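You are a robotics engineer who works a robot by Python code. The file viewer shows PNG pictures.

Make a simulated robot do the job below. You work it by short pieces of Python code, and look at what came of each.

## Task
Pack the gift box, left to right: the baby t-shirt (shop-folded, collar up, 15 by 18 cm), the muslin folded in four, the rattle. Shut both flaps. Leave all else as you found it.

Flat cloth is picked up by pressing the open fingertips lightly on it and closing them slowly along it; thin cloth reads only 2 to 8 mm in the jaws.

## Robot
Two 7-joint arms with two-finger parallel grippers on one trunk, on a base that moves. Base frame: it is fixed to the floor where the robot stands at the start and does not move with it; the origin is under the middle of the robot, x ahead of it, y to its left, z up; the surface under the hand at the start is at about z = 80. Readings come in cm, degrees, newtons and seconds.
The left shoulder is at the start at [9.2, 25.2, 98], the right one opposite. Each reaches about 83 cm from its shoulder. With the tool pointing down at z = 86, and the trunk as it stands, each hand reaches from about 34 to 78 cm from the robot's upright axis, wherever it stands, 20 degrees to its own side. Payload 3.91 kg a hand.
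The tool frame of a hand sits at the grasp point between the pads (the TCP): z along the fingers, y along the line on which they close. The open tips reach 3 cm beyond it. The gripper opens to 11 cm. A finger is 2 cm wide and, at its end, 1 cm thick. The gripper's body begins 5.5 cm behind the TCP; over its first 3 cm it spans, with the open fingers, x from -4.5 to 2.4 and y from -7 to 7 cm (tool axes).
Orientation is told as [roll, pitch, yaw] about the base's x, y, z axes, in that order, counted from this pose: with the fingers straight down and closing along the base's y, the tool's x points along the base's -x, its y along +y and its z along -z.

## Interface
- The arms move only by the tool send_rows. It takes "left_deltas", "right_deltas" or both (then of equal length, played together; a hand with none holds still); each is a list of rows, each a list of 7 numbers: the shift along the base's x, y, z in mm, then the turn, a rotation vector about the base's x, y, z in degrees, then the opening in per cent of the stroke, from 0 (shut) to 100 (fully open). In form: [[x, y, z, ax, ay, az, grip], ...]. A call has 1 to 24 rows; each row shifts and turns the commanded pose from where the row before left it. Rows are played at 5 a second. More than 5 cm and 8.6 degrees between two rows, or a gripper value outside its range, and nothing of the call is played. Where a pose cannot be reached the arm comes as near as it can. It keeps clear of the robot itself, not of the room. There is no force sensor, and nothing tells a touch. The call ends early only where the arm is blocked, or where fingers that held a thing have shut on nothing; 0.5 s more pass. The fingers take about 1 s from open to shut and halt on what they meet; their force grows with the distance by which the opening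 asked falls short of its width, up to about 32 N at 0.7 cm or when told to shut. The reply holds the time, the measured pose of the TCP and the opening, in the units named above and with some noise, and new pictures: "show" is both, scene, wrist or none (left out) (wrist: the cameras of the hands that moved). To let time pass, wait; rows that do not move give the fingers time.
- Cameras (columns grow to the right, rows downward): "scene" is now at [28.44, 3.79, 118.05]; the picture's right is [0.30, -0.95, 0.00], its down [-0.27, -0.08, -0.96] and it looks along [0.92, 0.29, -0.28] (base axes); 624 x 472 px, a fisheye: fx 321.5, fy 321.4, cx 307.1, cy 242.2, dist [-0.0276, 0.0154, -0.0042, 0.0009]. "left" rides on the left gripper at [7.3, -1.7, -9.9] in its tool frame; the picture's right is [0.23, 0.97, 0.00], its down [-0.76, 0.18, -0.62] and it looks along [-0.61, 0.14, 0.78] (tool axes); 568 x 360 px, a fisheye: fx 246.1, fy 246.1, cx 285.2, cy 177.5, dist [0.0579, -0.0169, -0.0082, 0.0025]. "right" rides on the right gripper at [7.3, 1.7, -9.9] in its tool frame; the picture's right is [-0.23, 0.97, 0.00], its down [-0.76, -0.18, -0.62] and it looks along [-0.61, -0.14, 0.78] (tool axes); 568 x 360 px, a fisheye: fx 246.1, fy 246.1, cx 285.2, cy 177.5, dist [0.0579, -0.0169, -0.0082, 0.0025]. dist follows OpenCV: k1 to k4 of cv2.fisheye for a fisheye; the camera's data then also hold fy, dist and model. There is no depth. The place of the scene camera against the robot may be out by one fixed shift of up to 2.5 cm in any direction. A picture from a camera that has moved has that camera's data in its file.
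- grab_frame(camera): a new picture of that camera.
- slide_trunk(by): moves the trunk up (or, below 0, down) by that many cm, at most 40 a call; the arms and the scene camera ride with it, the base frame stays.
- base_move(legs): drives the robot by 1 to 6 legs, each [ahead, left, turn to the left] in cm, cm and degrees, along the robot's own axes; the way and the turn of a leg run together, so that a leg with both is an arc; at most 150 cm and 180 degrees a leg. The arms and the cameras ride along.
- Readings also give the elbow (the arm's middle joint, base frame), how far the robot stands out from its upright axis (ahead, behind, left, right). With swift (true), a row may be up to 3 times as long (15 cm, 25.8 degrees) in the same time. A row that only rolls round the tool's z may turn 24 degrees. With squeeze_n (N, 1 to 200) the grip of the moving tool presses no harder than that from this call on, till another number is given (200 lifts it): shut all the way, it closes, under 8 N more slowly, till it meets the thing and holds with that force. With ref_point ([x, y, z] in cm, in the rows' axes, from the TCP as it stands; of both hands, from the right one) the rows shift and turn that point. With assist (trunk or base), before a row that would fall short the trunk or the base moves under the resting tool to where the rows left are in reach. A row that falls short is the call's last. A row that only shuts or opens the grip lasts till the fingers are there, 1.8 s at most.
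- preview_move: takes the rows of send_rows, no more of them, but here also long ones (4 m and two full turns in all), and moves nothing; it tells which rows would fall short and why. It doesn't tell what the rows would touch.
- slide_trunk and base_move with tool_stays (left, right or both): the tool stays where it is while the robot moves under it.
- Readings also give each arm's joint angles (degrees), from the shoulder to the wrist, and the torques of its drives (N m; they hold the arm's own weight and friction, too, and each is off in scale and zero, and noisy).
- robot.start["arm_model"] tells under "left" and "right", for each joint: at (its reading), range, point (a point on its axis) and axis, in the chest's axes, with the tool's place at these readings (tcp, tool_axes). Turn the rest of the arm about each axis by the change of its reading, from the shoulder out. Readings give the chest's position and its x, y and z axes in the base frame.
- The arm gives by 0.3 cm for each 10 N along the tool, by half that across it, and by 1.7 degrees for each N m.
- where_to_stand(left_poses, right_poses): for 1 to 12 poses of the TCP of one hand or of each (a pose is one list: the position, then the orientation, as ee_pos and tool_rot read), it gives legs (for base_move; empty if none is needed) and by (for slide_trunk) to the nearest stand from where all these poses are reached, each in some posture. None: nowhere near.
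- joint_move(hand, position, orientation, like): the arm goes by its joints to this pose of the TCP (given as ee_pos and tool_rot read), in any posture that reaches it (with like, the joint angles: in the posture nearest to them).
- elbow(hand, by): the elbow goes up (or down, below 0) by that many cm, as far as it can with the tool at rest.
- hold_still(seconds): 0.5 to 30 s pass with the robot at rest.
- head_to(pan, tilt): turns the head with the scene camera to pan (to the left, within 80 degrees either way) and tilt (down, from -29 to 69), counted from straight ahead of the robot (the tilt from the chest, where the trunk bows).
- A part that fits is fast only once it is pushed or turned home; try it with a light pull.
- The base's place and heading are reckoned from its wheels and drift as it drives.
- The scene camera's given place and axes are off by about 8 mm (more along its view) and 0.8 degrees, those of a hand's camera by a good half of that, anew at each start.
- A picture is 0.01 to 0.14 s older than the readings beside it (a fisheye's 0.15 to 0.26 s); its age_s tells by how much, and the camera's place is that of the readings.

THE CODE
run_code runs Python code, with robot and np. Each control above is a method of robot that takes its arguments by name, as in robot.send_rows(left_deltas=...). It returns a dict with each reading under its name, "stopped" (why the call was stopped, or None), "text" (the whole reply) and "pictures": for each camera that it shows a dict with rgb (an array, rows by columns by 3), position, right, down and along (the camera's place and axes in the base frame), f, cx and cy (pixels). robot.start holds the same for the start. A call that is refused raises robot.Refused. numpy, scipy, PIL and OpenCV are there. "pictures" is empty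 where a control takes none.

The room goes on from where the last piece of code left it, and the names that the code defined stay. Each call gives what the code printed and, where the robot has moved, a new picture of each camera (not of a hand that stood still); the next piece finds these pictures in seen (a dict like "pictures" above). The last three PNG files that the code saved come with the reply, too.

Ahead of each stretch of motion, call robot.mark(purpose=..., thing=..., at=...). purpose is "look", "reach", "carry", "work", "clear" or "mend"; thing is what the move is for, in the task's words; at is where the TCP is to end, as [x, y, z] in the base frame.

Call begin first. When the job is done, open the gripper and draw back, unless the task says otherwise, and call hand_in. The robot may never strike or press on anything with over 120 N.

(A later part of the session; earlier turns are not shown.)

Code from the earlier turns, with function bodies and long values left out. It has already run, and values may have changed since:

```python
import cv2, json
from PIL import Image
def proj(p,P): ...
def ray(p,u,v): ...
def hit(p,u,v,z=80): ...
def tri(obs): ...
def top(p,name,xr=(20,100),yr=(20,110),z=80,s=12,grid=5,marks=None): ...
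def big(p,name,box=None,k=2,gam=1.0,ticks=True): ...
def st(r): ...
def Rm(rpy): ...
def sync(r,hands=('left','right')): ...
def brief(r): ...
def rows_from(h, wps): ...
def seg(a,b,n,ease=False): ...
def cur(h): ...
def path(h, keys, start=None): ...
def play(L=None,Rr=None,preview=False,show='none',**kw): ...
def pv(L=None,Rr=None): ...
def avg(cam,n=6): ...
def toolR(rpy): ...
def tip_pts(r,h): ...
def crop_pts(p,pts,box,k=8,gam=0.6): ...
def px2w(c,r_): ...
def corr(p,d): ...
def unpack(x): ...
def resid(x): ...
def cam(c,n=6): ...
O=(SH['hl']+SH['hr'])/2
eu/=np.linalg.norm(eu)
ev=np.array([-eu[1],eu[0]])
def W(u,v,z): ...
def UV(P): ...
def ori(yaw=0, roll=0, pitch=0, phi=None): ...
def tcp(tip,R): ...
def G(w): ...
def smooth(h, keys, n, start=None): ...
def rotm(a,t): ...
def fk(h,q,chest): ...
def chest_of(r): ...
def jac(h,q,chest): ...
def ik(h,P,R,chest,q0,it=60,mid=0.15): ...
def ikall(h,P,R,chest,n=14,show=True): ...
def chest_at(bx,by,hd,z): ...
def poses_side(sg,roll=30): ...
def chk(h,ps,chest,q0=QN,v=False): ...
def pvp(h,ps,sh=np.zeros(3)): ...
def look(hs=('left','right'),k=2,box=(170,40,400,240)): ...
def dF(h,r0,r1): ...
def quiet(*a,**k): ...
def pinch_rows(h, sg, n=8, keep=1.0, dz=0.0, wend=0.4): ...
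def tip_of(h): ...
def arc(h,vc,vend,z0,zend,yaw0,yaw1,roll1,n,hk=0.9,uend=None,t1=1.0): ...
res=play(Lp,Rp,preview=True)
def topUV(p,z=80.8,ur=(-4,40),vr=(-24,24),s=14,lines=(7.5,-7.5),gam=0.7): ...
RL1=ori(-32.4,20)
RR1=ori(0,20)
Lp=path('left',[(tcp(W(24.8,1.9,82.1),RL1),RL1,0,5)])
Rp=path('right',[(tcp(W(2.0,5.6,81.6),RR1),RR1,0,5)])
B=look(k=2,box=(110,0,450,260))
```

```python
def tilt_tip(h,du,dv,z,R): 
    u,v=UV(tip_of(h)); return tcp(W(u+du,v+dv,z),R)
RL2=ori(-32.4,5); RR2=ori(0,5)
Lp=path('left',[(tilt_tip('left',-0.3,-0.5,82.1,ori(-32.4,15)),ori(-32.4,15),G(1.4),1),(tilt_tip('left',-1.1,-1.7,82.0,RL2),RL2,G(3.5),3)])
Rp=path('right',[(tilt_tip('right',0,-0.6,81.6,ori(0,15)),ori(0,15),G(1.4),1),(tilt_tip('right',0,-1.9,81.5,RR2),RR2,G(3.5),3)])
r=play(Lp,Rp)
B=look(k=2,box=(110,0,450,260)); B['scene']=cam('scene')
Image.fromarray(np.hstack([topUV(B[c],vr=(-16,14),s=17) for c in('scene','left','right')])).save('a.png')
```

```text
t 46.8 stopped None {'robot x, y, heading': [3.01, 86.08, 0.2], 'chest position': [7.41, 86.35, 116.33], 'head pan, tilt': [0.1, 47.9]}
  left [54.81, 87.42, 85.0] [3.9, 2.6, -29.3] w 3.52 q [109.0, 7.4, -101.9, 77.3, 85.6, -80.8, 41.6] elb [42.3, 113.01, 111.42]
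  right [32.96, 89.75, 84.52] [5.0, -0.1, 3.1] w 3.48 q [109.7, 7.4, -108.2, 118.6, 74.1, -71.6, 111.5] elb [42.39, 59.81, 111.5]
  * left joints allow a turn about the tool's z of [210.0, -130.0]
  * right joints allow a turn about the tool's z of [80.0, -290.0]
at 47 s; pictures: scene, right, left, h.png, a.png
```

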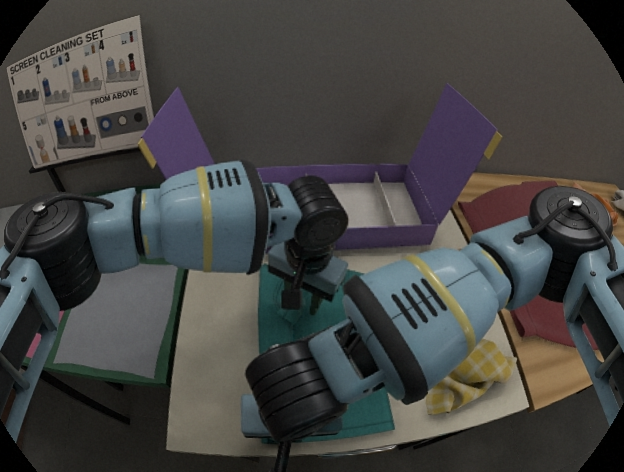

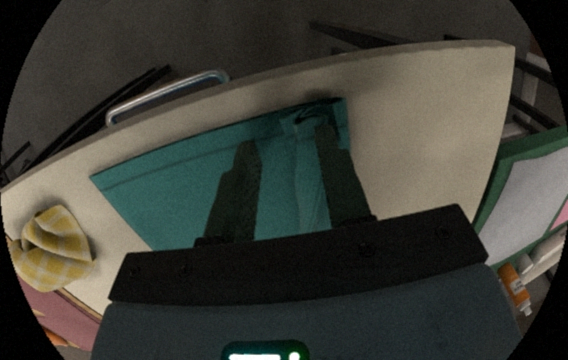

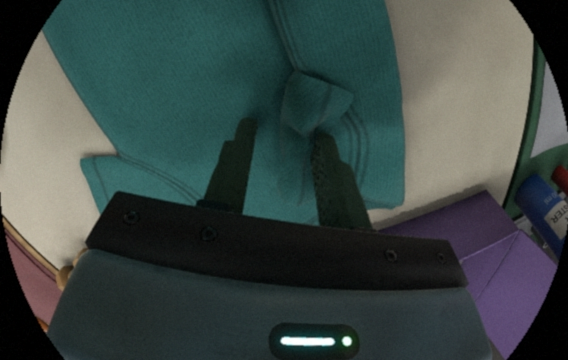

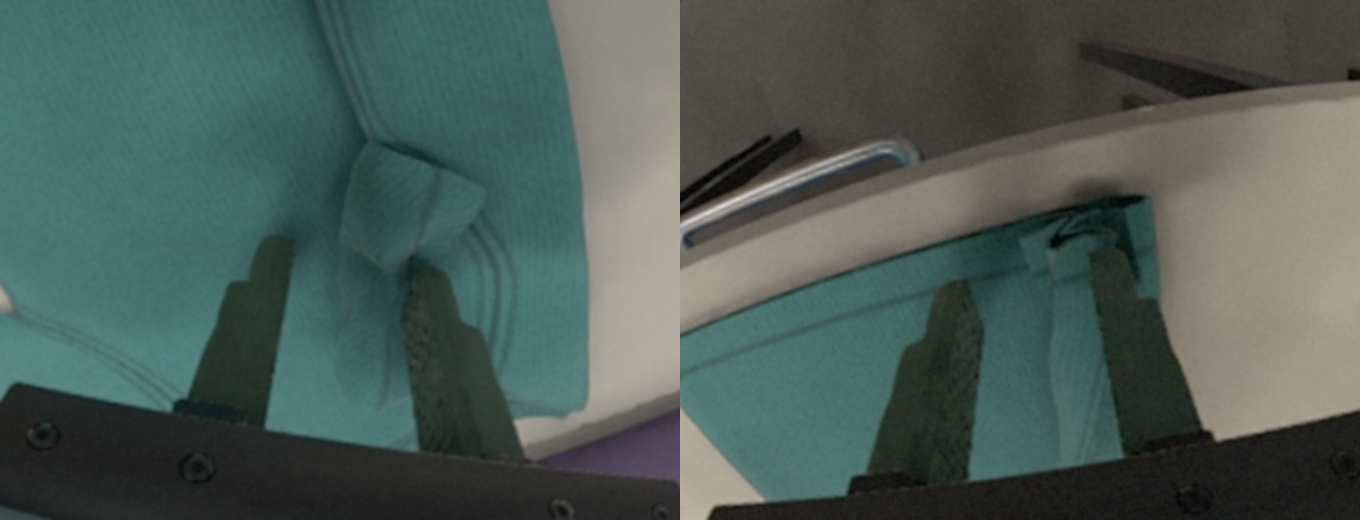

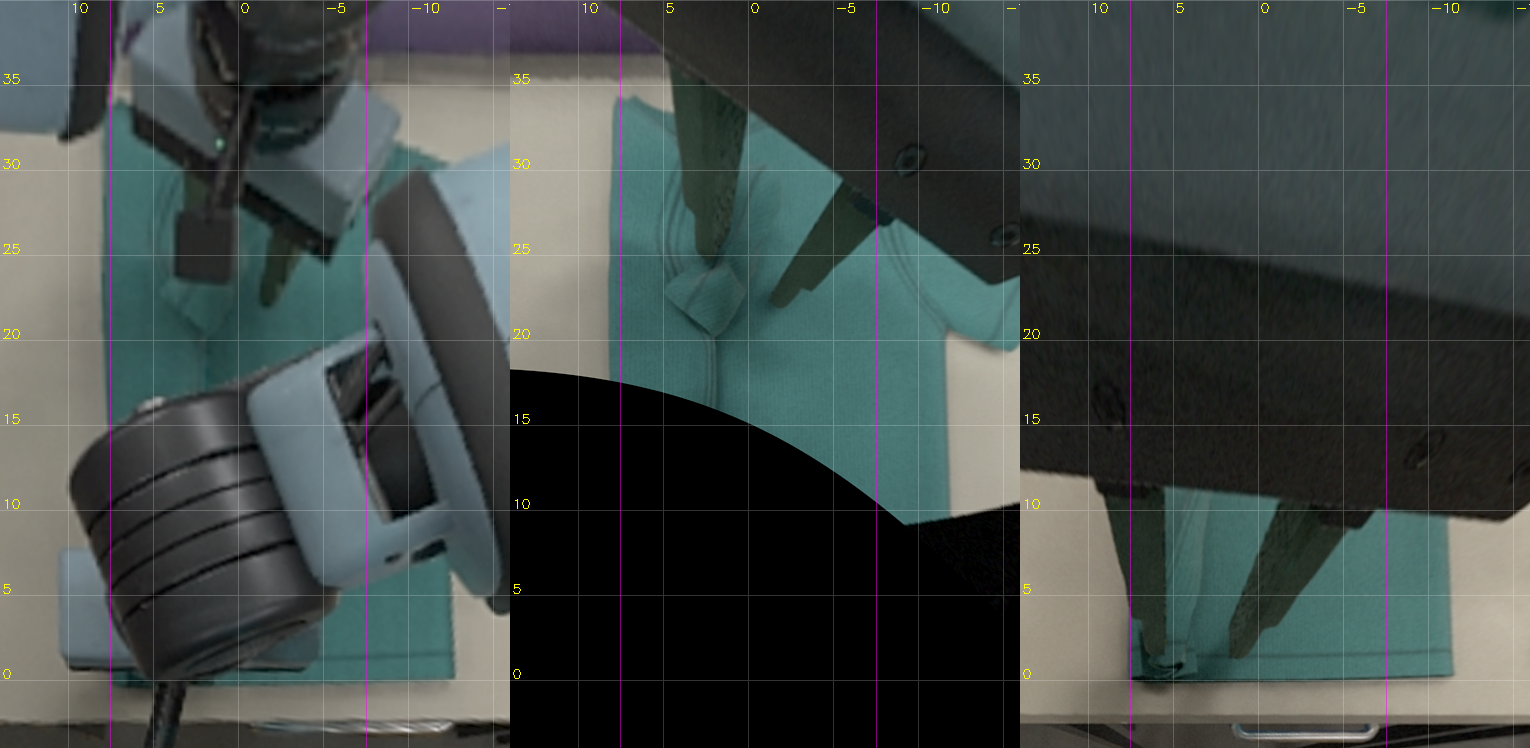

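```python
RL3=ori(-32.4,0); RR3=ori(0,0)
Lp=path('left',[(tilt_tip('left',-1.6,-3.6,81.9,RL3),RL3,None,6)])
Rp=path('right',[(tilt_tip('right',0,-3.2,81.4,RR3),RR3,None,6)])
r=play(Lp,Rp)
B=look(k=2,box=(110,0,450,260)); B['scene']=cam('scene')
Image.fromarray(np.hstack([topUV(B[c],vr=(-16,14),s=17) for c in('scene','left','right')])).save('a.png')
```

```text
t 48.5 stopped None {'robot x, y, heading': [3.01, 86.07, 0.2], 'chest position': [7.41, 86.35, 116.33], 'head pan, tilt': [0.1, 47.9]}
  left [53.38, 84.01, 84.98] [0.1, -0.2, -29.4] w 3.52 q [107.5, 5.7, -99.9, 78.7, 84.4, -78.1, 44.6] elb [42.21, 112.0, 110.6]
  right [33.12, 86.88, 84.47] [0.1, -0.3, 3.1] w 3.48 q [111.0, 9.2, -109.5, 120.6, 75.6, -74.8, 111.2] elb [42.4, 58.7, 112.21]
  * left joints allow a turn about the tool's z of [210.0, -130.0]
  * right joints allow a turn about the tool's z of [80.0, -280.0]
at 48 s; pictures: scene, right, left, h.png, a.png
```

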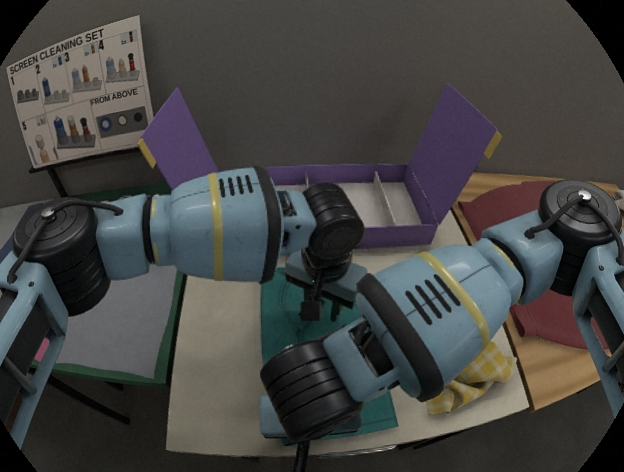

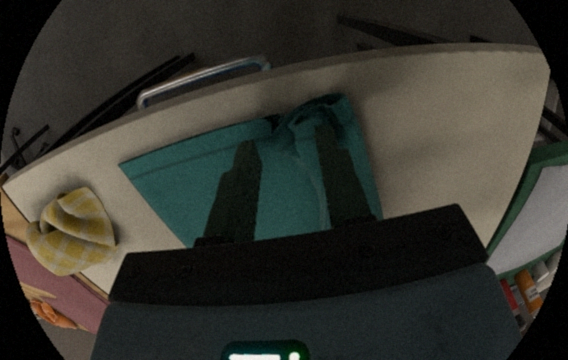

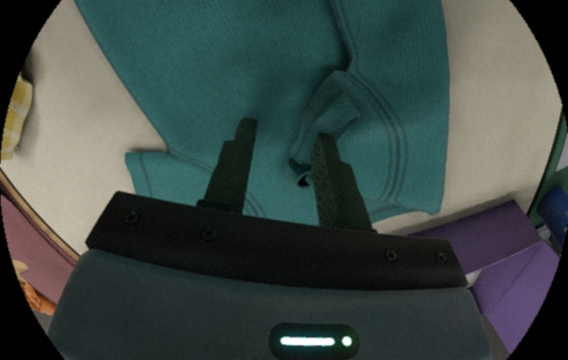

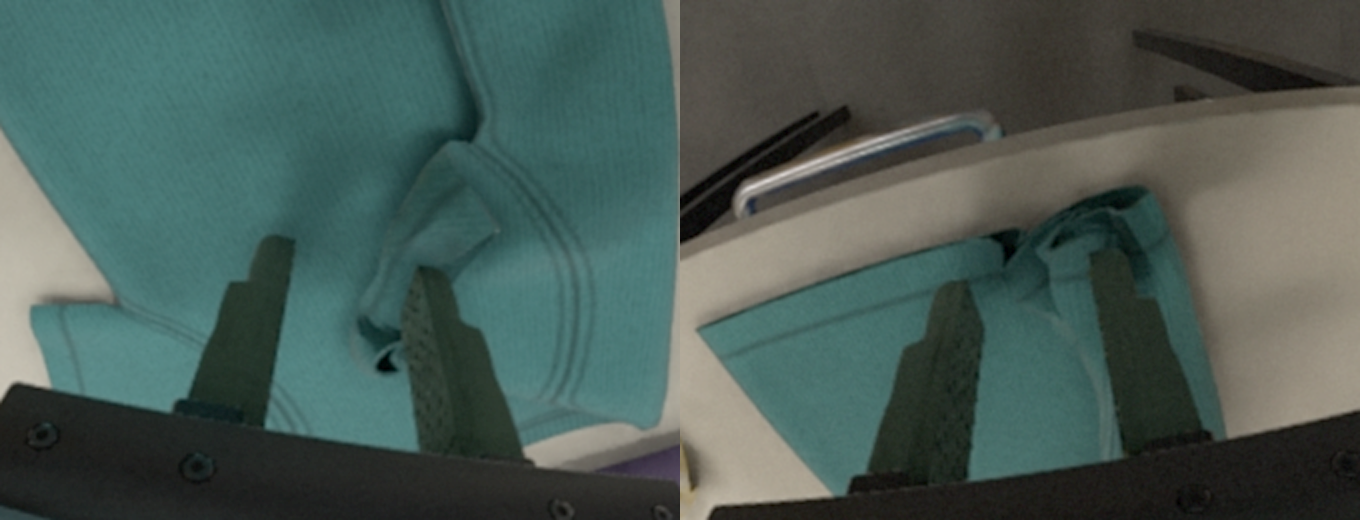

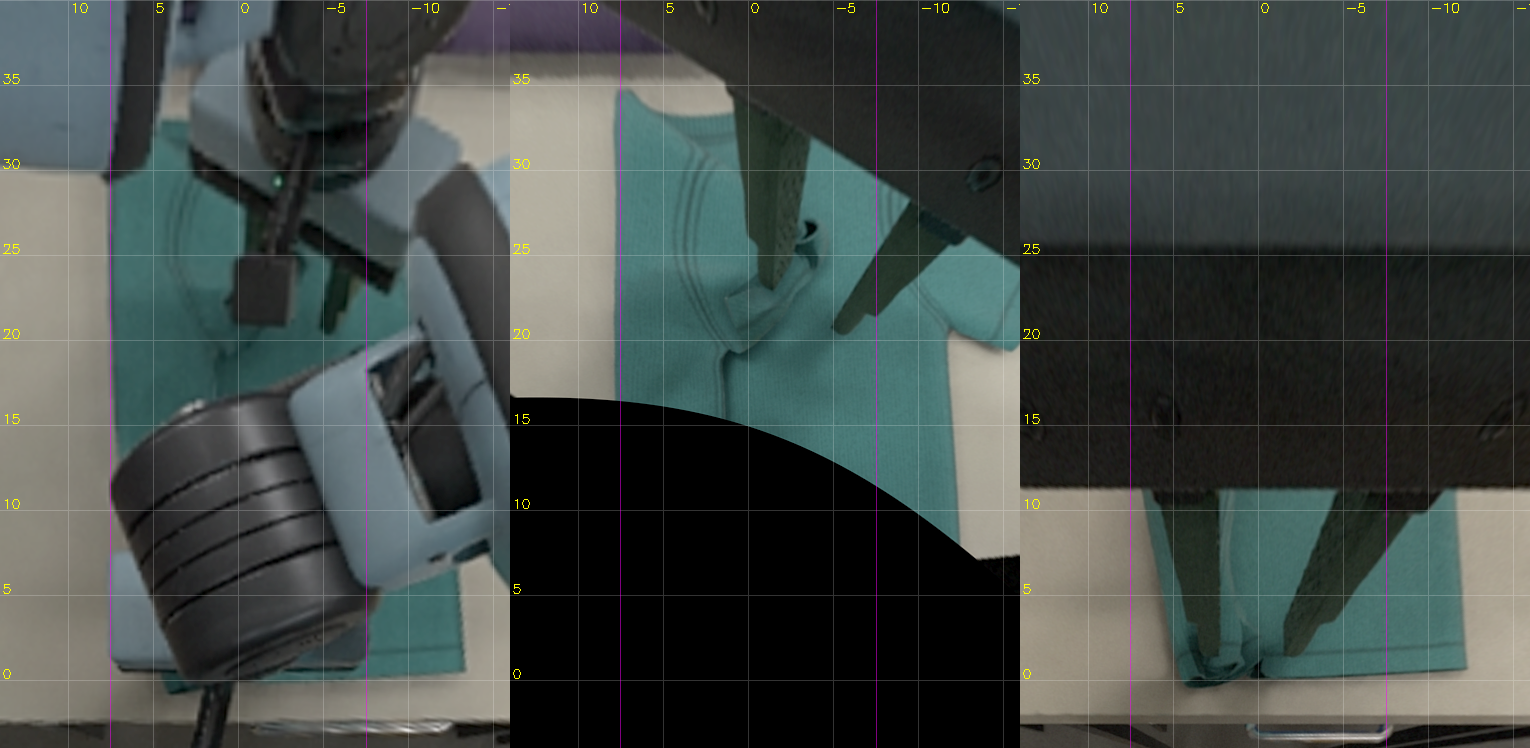

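```python
robot.mark(purpose="mend",thing="the baby t-shirt's left hem corner",at=tilt_tip('right',0,3.2,81.4,RR3).tolist())
Lp=path('left',[(tilt_tip('left',-0.6,-1.6,82.3,RL3),RL3,None,4),(tilt_tip('left',-1,-2.6,84.5,RL3),RL3,None,2)])
Rp=path('right',[(tilt_tip('right',0.2,3.3,81.4,RR3),RR3,None,6)])
r=play(Lp,Rp)
B=look(k=2,box=(110,0,450,260)); B['scene']=cam('scene')
Image.fromarray(np.hstack([topUV(B[c],vr=(-16,14),s=17) for c in('scene','left','right')])).save('a.png')
```

```text
t 50.0 stopped None {'robot x, y, heading': [3.01, 86.08, 0.2], 'chest position': [7.38, 86.35, 116.39], 'head pan, tilt': [0.1, 47.9]}
  left [52.51, 81.36, 87.51] [0.1, -0.2, -29.4] w 3.52 q [109.6, 2.2, -98.8, 77.8, 86.4, -80.1, 46.8] elb [42.31, 110.0, 111.98]
  right [33.14, 90.13, 84.44] [0.1, -0.3, 3.1] w 3.48 q [109.8, 3.9, -108.0, 115.3, 76.9, -75.8, 111.1] elb [42.41, 61.9, 111.59]
  * left joints allow a turn about the tool's z of [210.0, -120.0]
  * right joints allow a turn about the tool's z of [80.0, -280.0]
at 50 s; pictures: scene, right, left, h.png, a.png
```

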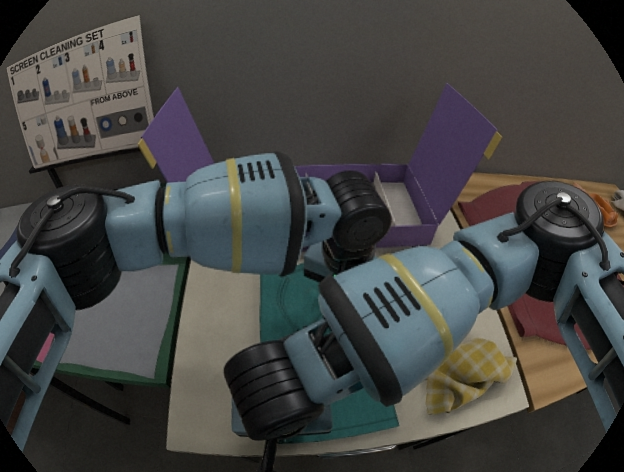

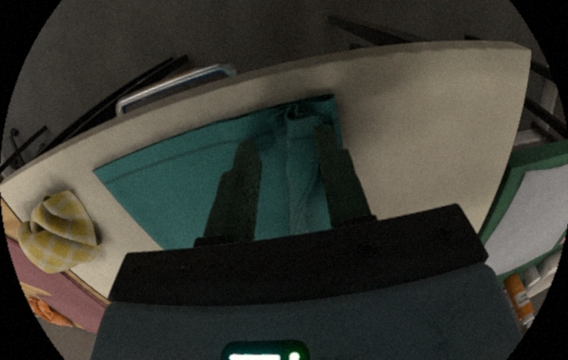

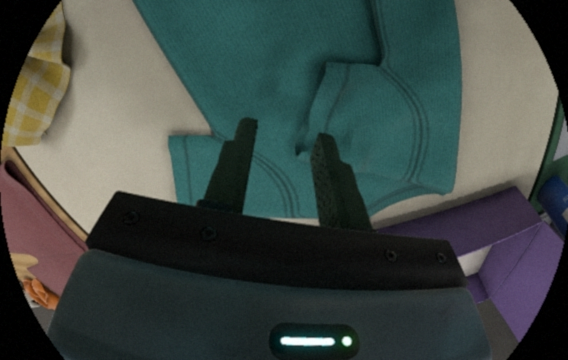

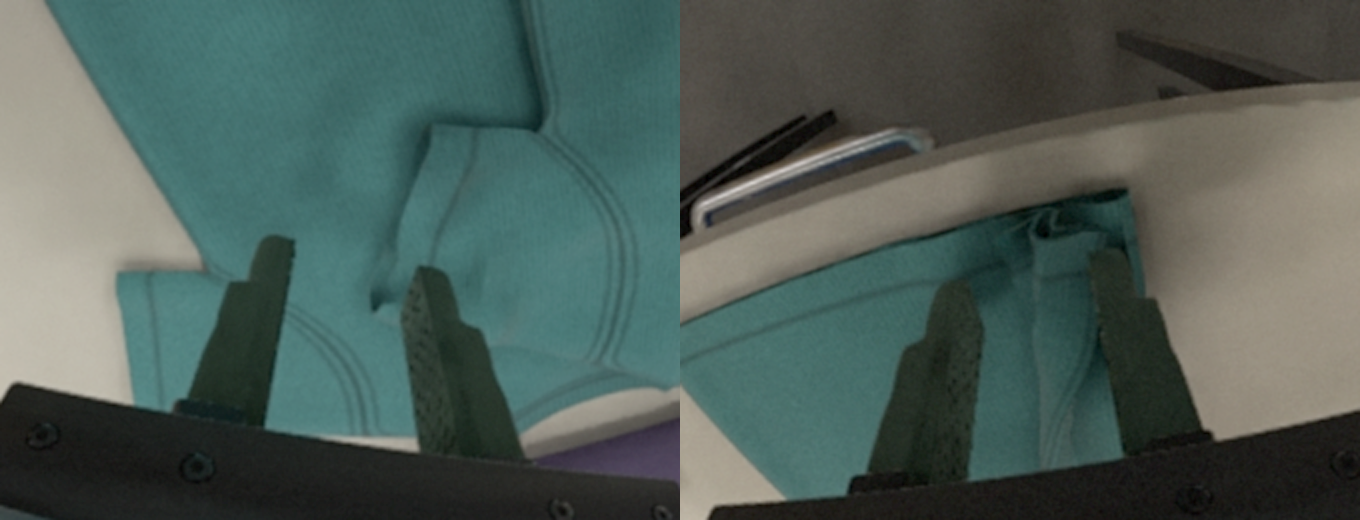

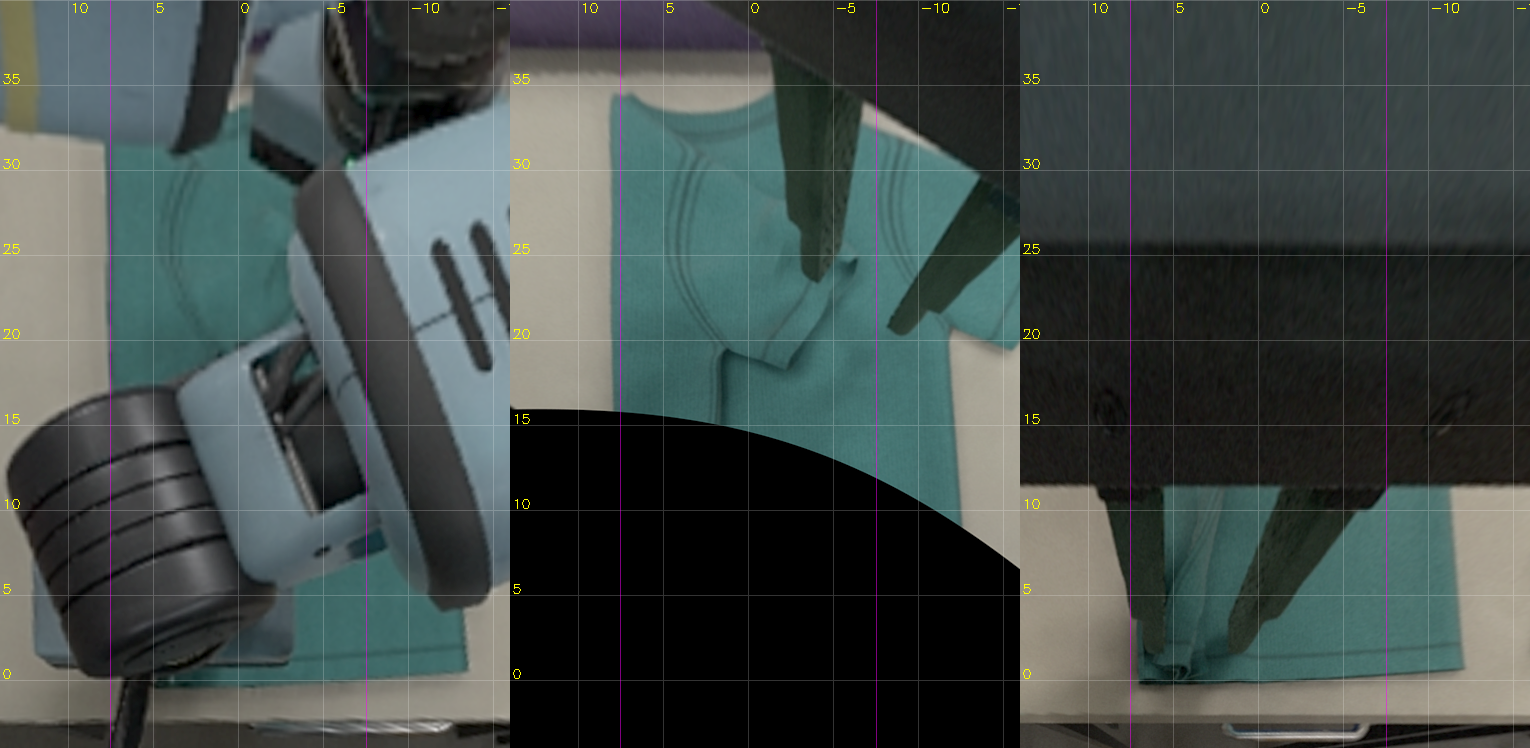

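```python
robot.mark(purpose="reach",thing="the baby t-shirt's right sleeve and hem corner",at=[54,70,85])
pR=cur('right')[0]
Lp=smooth('left',[([53,88,92],ori(-20),G(3.5)),([48,106,94],ori(0),G(3.0))],12)
Rp=smooth('right',[(pR+[0,0,4],ori(0),G(3.5)),([35,78,92],ori(-8),G(3.5)),([47,64,94],ori(-25),G(3.5))],12)
res=play(Lp,Rp,preview=True); print(res['text'])
if 'every row' in res['text']:
    r=play(Lp,Rp)
    B={c:cam(c) for c in('scene','left','right')}
    Image.fromarray(topUV(B['scene'],z=80.6,vr=(-24,14),s=22)).save('a.png')
    Image.fromarray(np.hstack([topUV(B[c],z=80.6,vr=(-24,14),s=17) for c in('left','right')])).save('b.png')
```

```text
every row is in reach
t 52.9 stopped None {'robot x, y, heading': [3.01, 86.08, 0.2], 'chest position': [7.33, 86.39, 116.5], 'head pan, tilt': [0.1, 47.9]}
  left [48.0, 105.94, 94.05] [-0.3, -0.5, 2.8] w 2.92 q [117.2, 46.0, -97.5, 115.6, 88.6, -83.7, 72.2] elb [34.31, 133.5, 116.31]
  right [46.99, 63.99, 94.06] [-0.1, -0.2, -21.9] w 3.48 q [122.9, 50.9, -104.5, 118.6, 90.3, -80.4, 89.1] elb [32.39, 37.18, 118.21]
  * left joints allow a turn about the tool's z of [240.0, -100.0]
  * right joints allow a turn about the tool's z of [80.0, -260.0]
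at 53 s; pictures: scene, right, left, a.png, b.png
```

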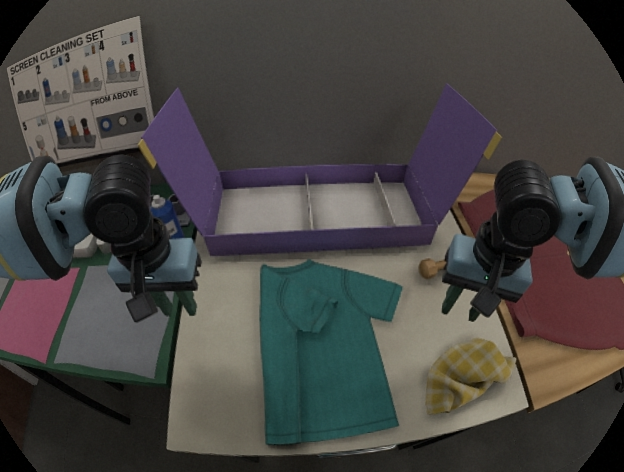

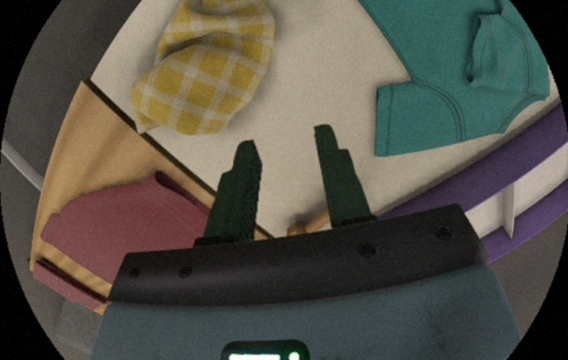

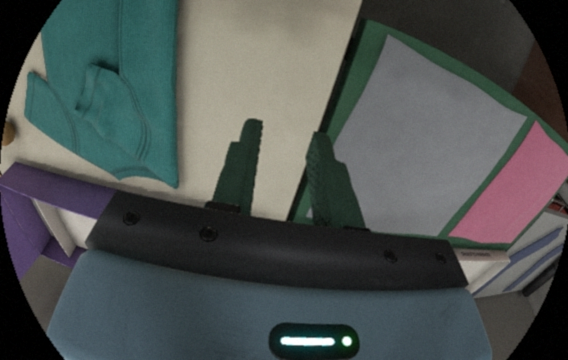

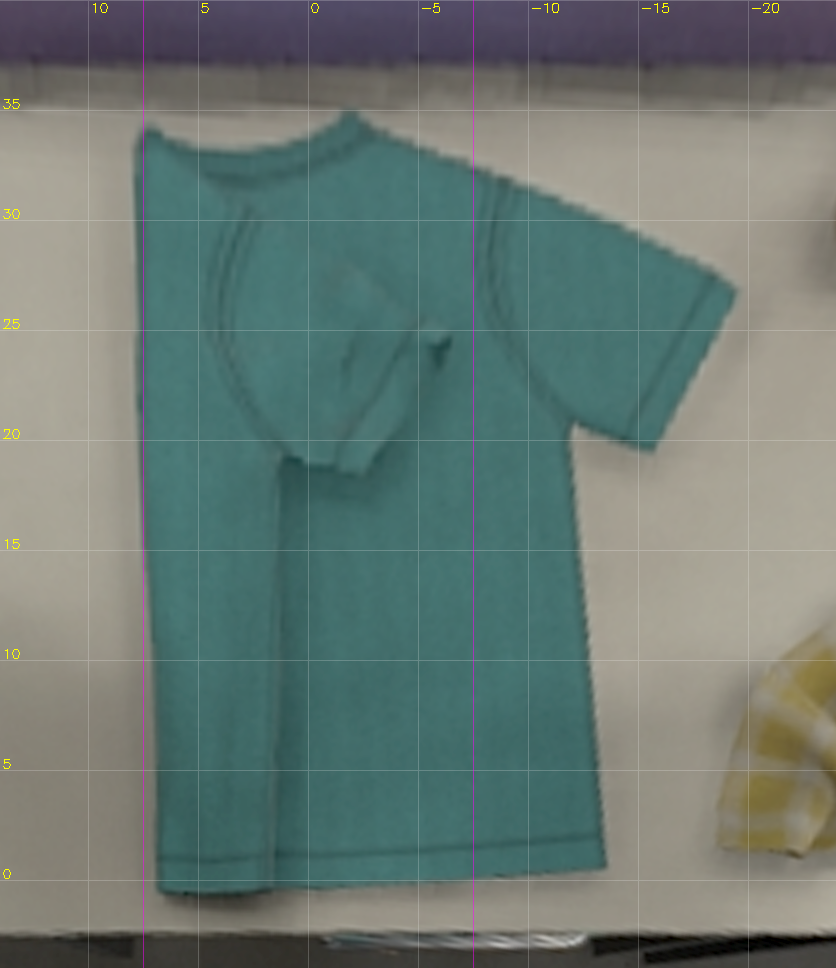

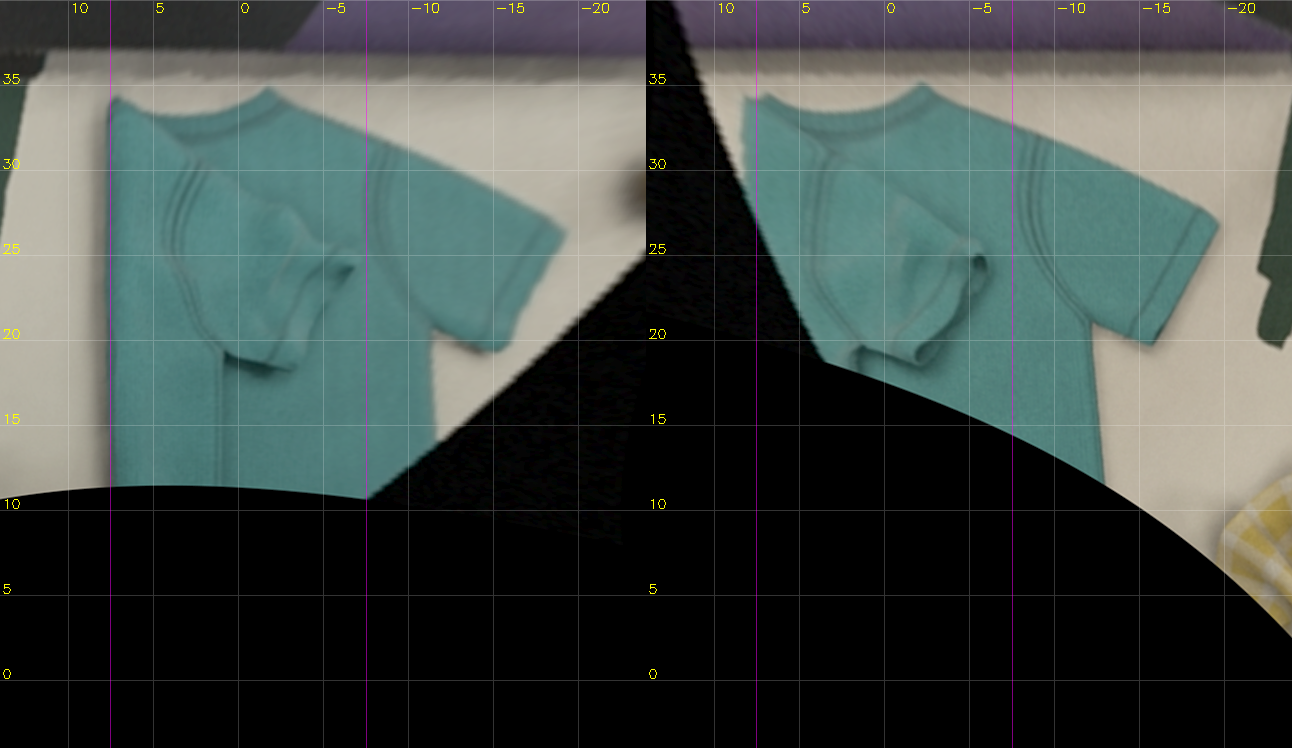

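```python
def pinch_rows(h,sg,n=5,dz=0.0,wend=0.45,wmid=1.35):
    # sg=+1: the finger on the tool's +y side sweeps, the other one stays; sg=0: both sweep
    p,R,g=cur(h); w=g*0.11; yax=R.apply([0,1,0]); yax[2]=0; out=[]
    for i in range(1,n+1):
        wi=w+(wmid-w)*i/n; out.append((p-sg*yax*(w-wi)/2+[0,0,dz*i/n],R,G(wi)))
    out.append((p-sg*yax*(w-wend)/2+[0,0,dz],R,0))
    return out+[(out[-1][0]+[0,0,0.01],R,0),(out[-1][0]+[0,0,0.02],R,0)]
Rc=ori(-33); g=W(21.8,-3.55,81.3)
robot.mark(purpose="mend",thing="the baby t-shirt's left sleeve, folded too deep",at=tcp(g,Rc).tolist())
Lp=smooth('left',[(tcp(g+[0,3,5],Rc),ori(-28),G(3)),(tcp(g+[0,0,1.5],Rc),Rc,G(3)),(tcp(g,Rc),Rc,G(3))],12)
res=play(Lp,preview=True); print(res['text'])
if 'every row' in res['text']:
    r=play(Lp); B=look(('left',),k=3,box=(150,0,430,260))
```

```text
every row is in reach
t 55.7 stopped None {'robot x, y, heading': [3.01, 86.08, 0.2], 'chest position': [7.35, 86.37, 116.47], 'head pan, tilt': [0.1, 47.9]}
  left [53.11, 83.89, 84.34] [0.1, -0.3, -30.0] w 2.92 q [106.6, 5.5, -100.3, 78.7, 83.6, -77.4, 44.4] elb [42.08, 111.91, 110.3]
  right [46.99, 63.98, 94.04] [0.0, -0.2, -21.9] w 3.48 q [122.9, 50.9, -104.4, 118.6, 90.4, -80.4, 89.1] elb [32.41, 37.21, 118.1]
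  * left joints allow a turn about the tool's z of [210.0, -130.0]
at 56 s; pictures: scene, left, h.png
```

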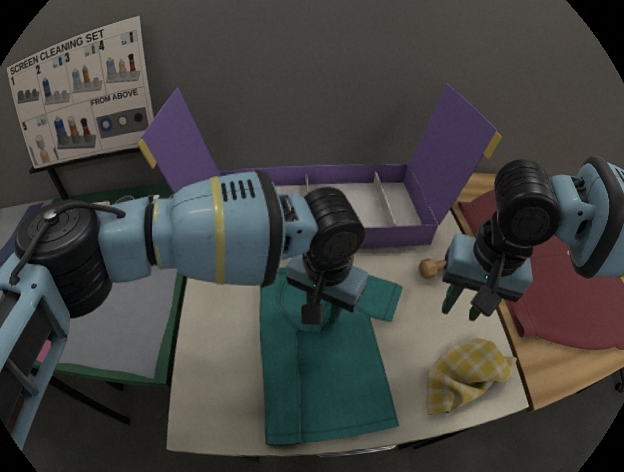

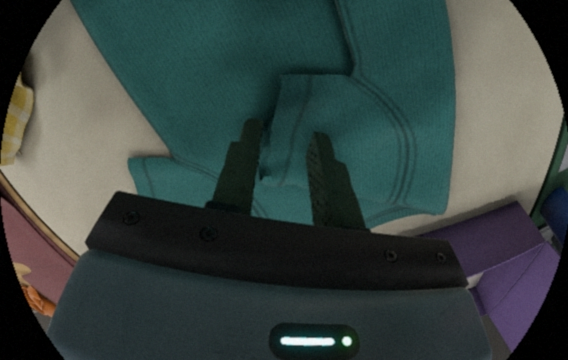

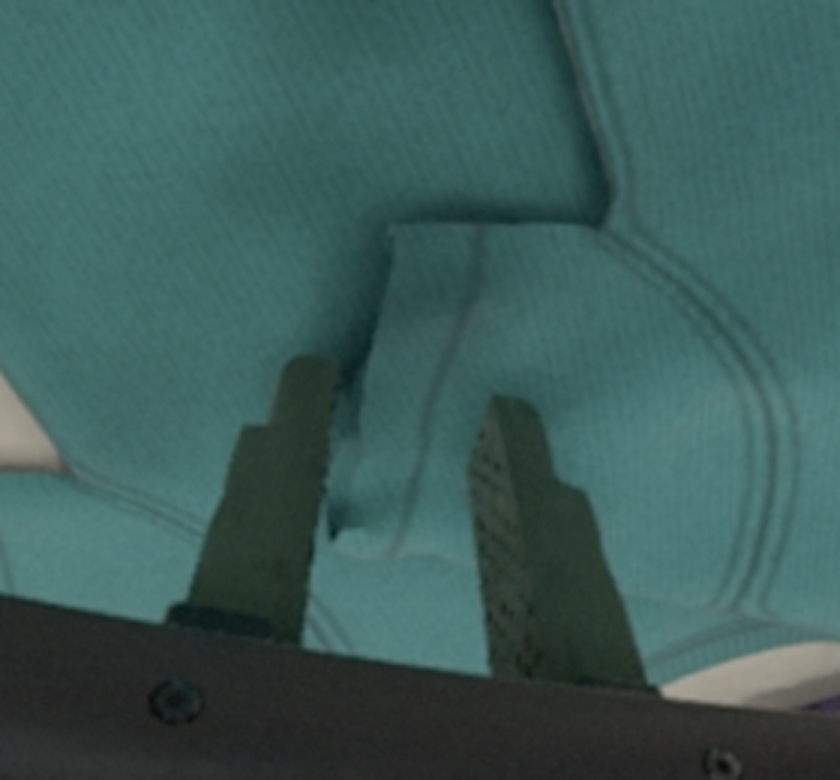

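```python
r=play(path('left',[(cur('left')[0]-[0,0,0.12],None,None,1)])+pinch_rows('left',-1,n=3,dz=-0.12))
B=look(('left',),k=3,box=(150,0,430,260))
if r['left_gripper_width']>0.15:
    u,v=UV(tip_of('left')); print(u,v)
    Ra=ori(-27)
    r=play(smooth('left',[(tcp(W(u-0.1,v+2,84.5),Ra),Ra,0),(tcp(W(u-0.4,v+6.3,87.5),Ra),Ra,0)],8))
    B={c:cam(c) for c in('scene','left','right')}
    Image.fromarray(np.hstack([topUV(B[c],z=80.7,vr=(-16,14),s=17) for c in('scene','left','right')])).save('a.png')
```

```text
t 57.4 stopped None {'robot x, y, heading': [3.01, 86.07, 0.2], 'chest position': [7.33, 86.37, 116.48], 'head pan, tilt': [0.1, 47.9]}
  left [53.74, 85.0, 84.26] [0.0, -0.3, -30.0] w 0.3 q [106.5, 7.0, -100.1, 78.8, 83.6, -77.3, 43.1] elb [42.03, 112.8, 110.2]
  right [46.97, 63.97, 94.04] [0.0, -0.2, -21.9] w 3.48 q [122.9, 50.9, -104.4, 118.6, 90.4, -80.4, 89.1] elb [32.41, 37.21, 118.1]
  * left joints allow a turn about the tool's z of [210.0, -130.0]
22.49441476964415 -2.4806950258695863
t 59.5 stopped None {'robot x, y, heading': [3.01, 86.08, 0.2], 'chest position': [7.34, 86.37, 116.47], 'head pan, tilt': [0.1, 47.9]}
  left [53.0, 91.28, 90.6] [-0.1, -0.3, -24.0] w 0.3 q [112.5, 19.0, -97.2, 92.5, 87.2, -81.9, 49.6] elb [41.48, 119.71, 113.89]
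  right [46.99, 63.97, 94.03] [0.0, -0.2, -21.9] w 3.48 q [122.9, 50.9, -104.4, 118.6, 90.4, -80.4, 89.1] elb [32.41, 37.21, 118.1]
  * left joints allow a turn about the tool's z of [220.0, -120.0]
at 59 s; pictures: scene, left, h.png, a.png
```

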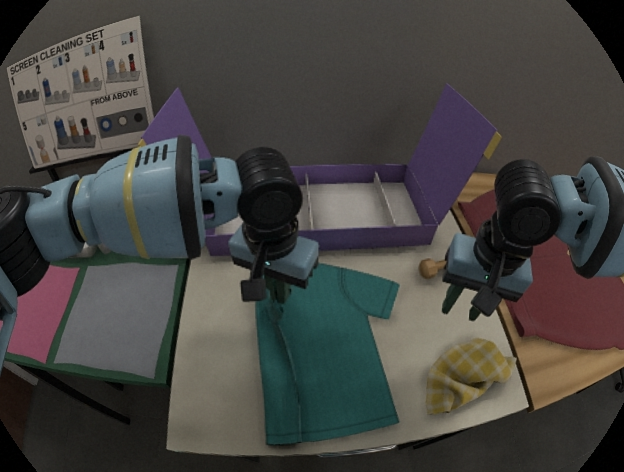

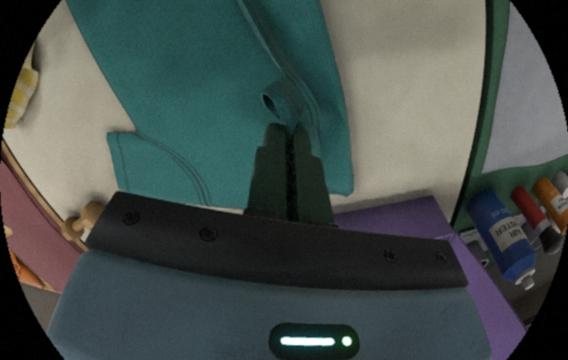

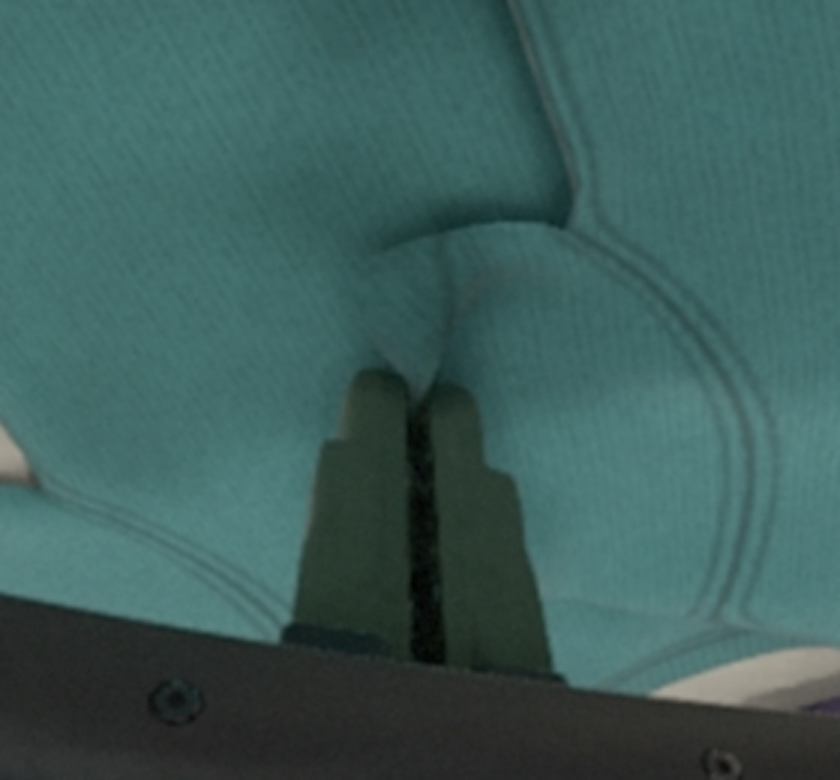

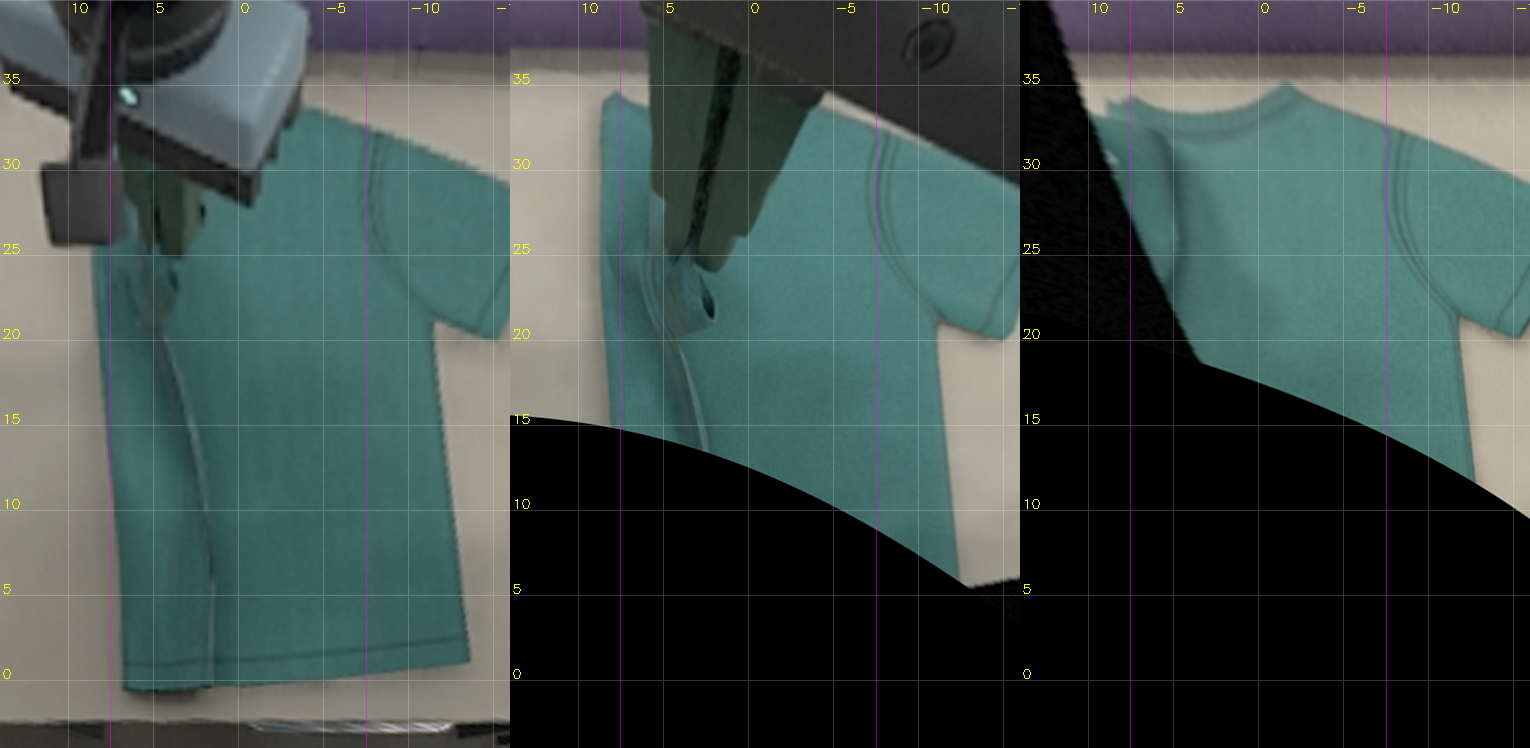

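```python
Ra=ori(-12); Rb=ori(-3)
r=play(smooth('left',[(tcp(W(22,7.8,89.3),Ra),Ra,0),(tcp(W(21.8,13.0,87.6),Rb),Rb,0)],8))
B={c:cam(c) for c in('scene','left','right')}
Image.fromarray(np.hstack([topUV(B[c],z=80.7,vr=(-16,18),s=15) for c in('scene','left','right')])).save('a.png')
```

```text
t 61.6 stopped None {'robot x, y, heading': [3.01, 86.08, 0.2], 'chest position': [7.39, 86.35, 116.36], 'head pan, tilt': [0.1, 47.9]}
  left [52.2, 100.39, 90.67] [-0.1, -0.3, -0.1] w 0.3 q [114.2, 33.7, -99.0, 102.5, 87.0, -80.7, 68.9] elb [38.4, 127.61, 114.6]
  right [46.98, 63.97, 94.05] [0.0, -0.2, -21.9] w 3.48 q [123.1, 51.0, -104.3, 118.7, 90.5, -80.6, 89.2] elb [32.4, 37.21, 118.01]
  * left joints allow a turn about the tool's z of [240.0, -100.0]
at 62 s; pictures: scene, left, a.png
```

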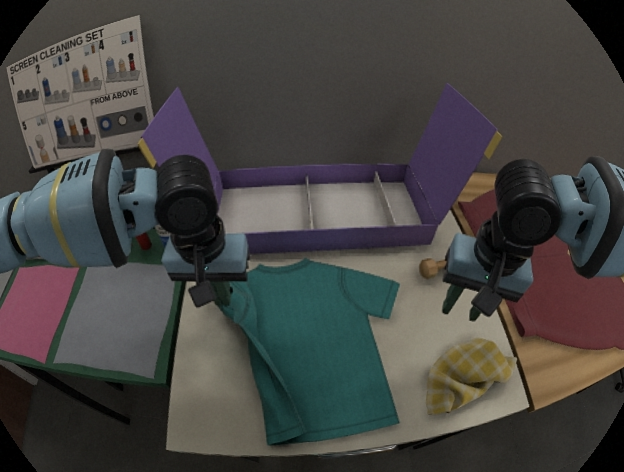

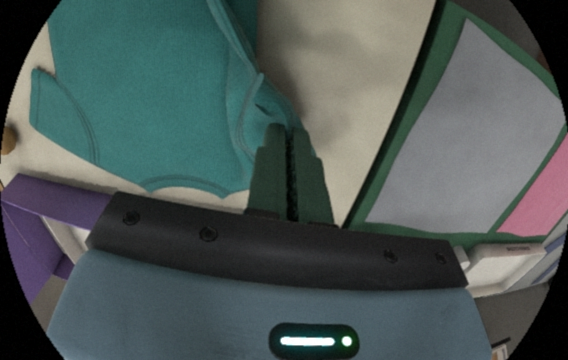

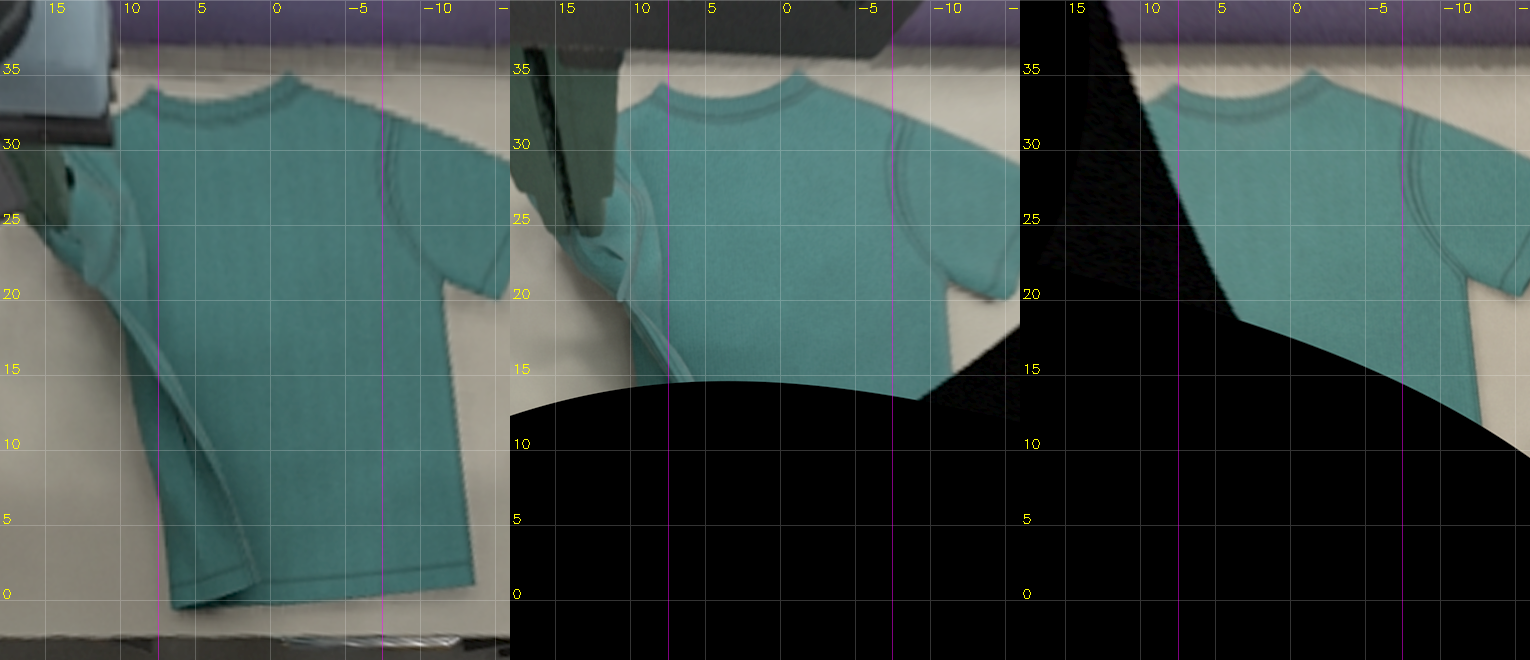

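```python
big(B['scene'],'a.png',box=(170,230,420,460),k=4,gam=0.6)
big(B['left'],'b.png',box=(100,0,380,220),k=4,gam=0.6)
big(B['right'],'c.png',box=(380,0,568,200),k=4,gam=0.6)
```

```text
at 62 s; pictures: a.png, b.png, c.png
```

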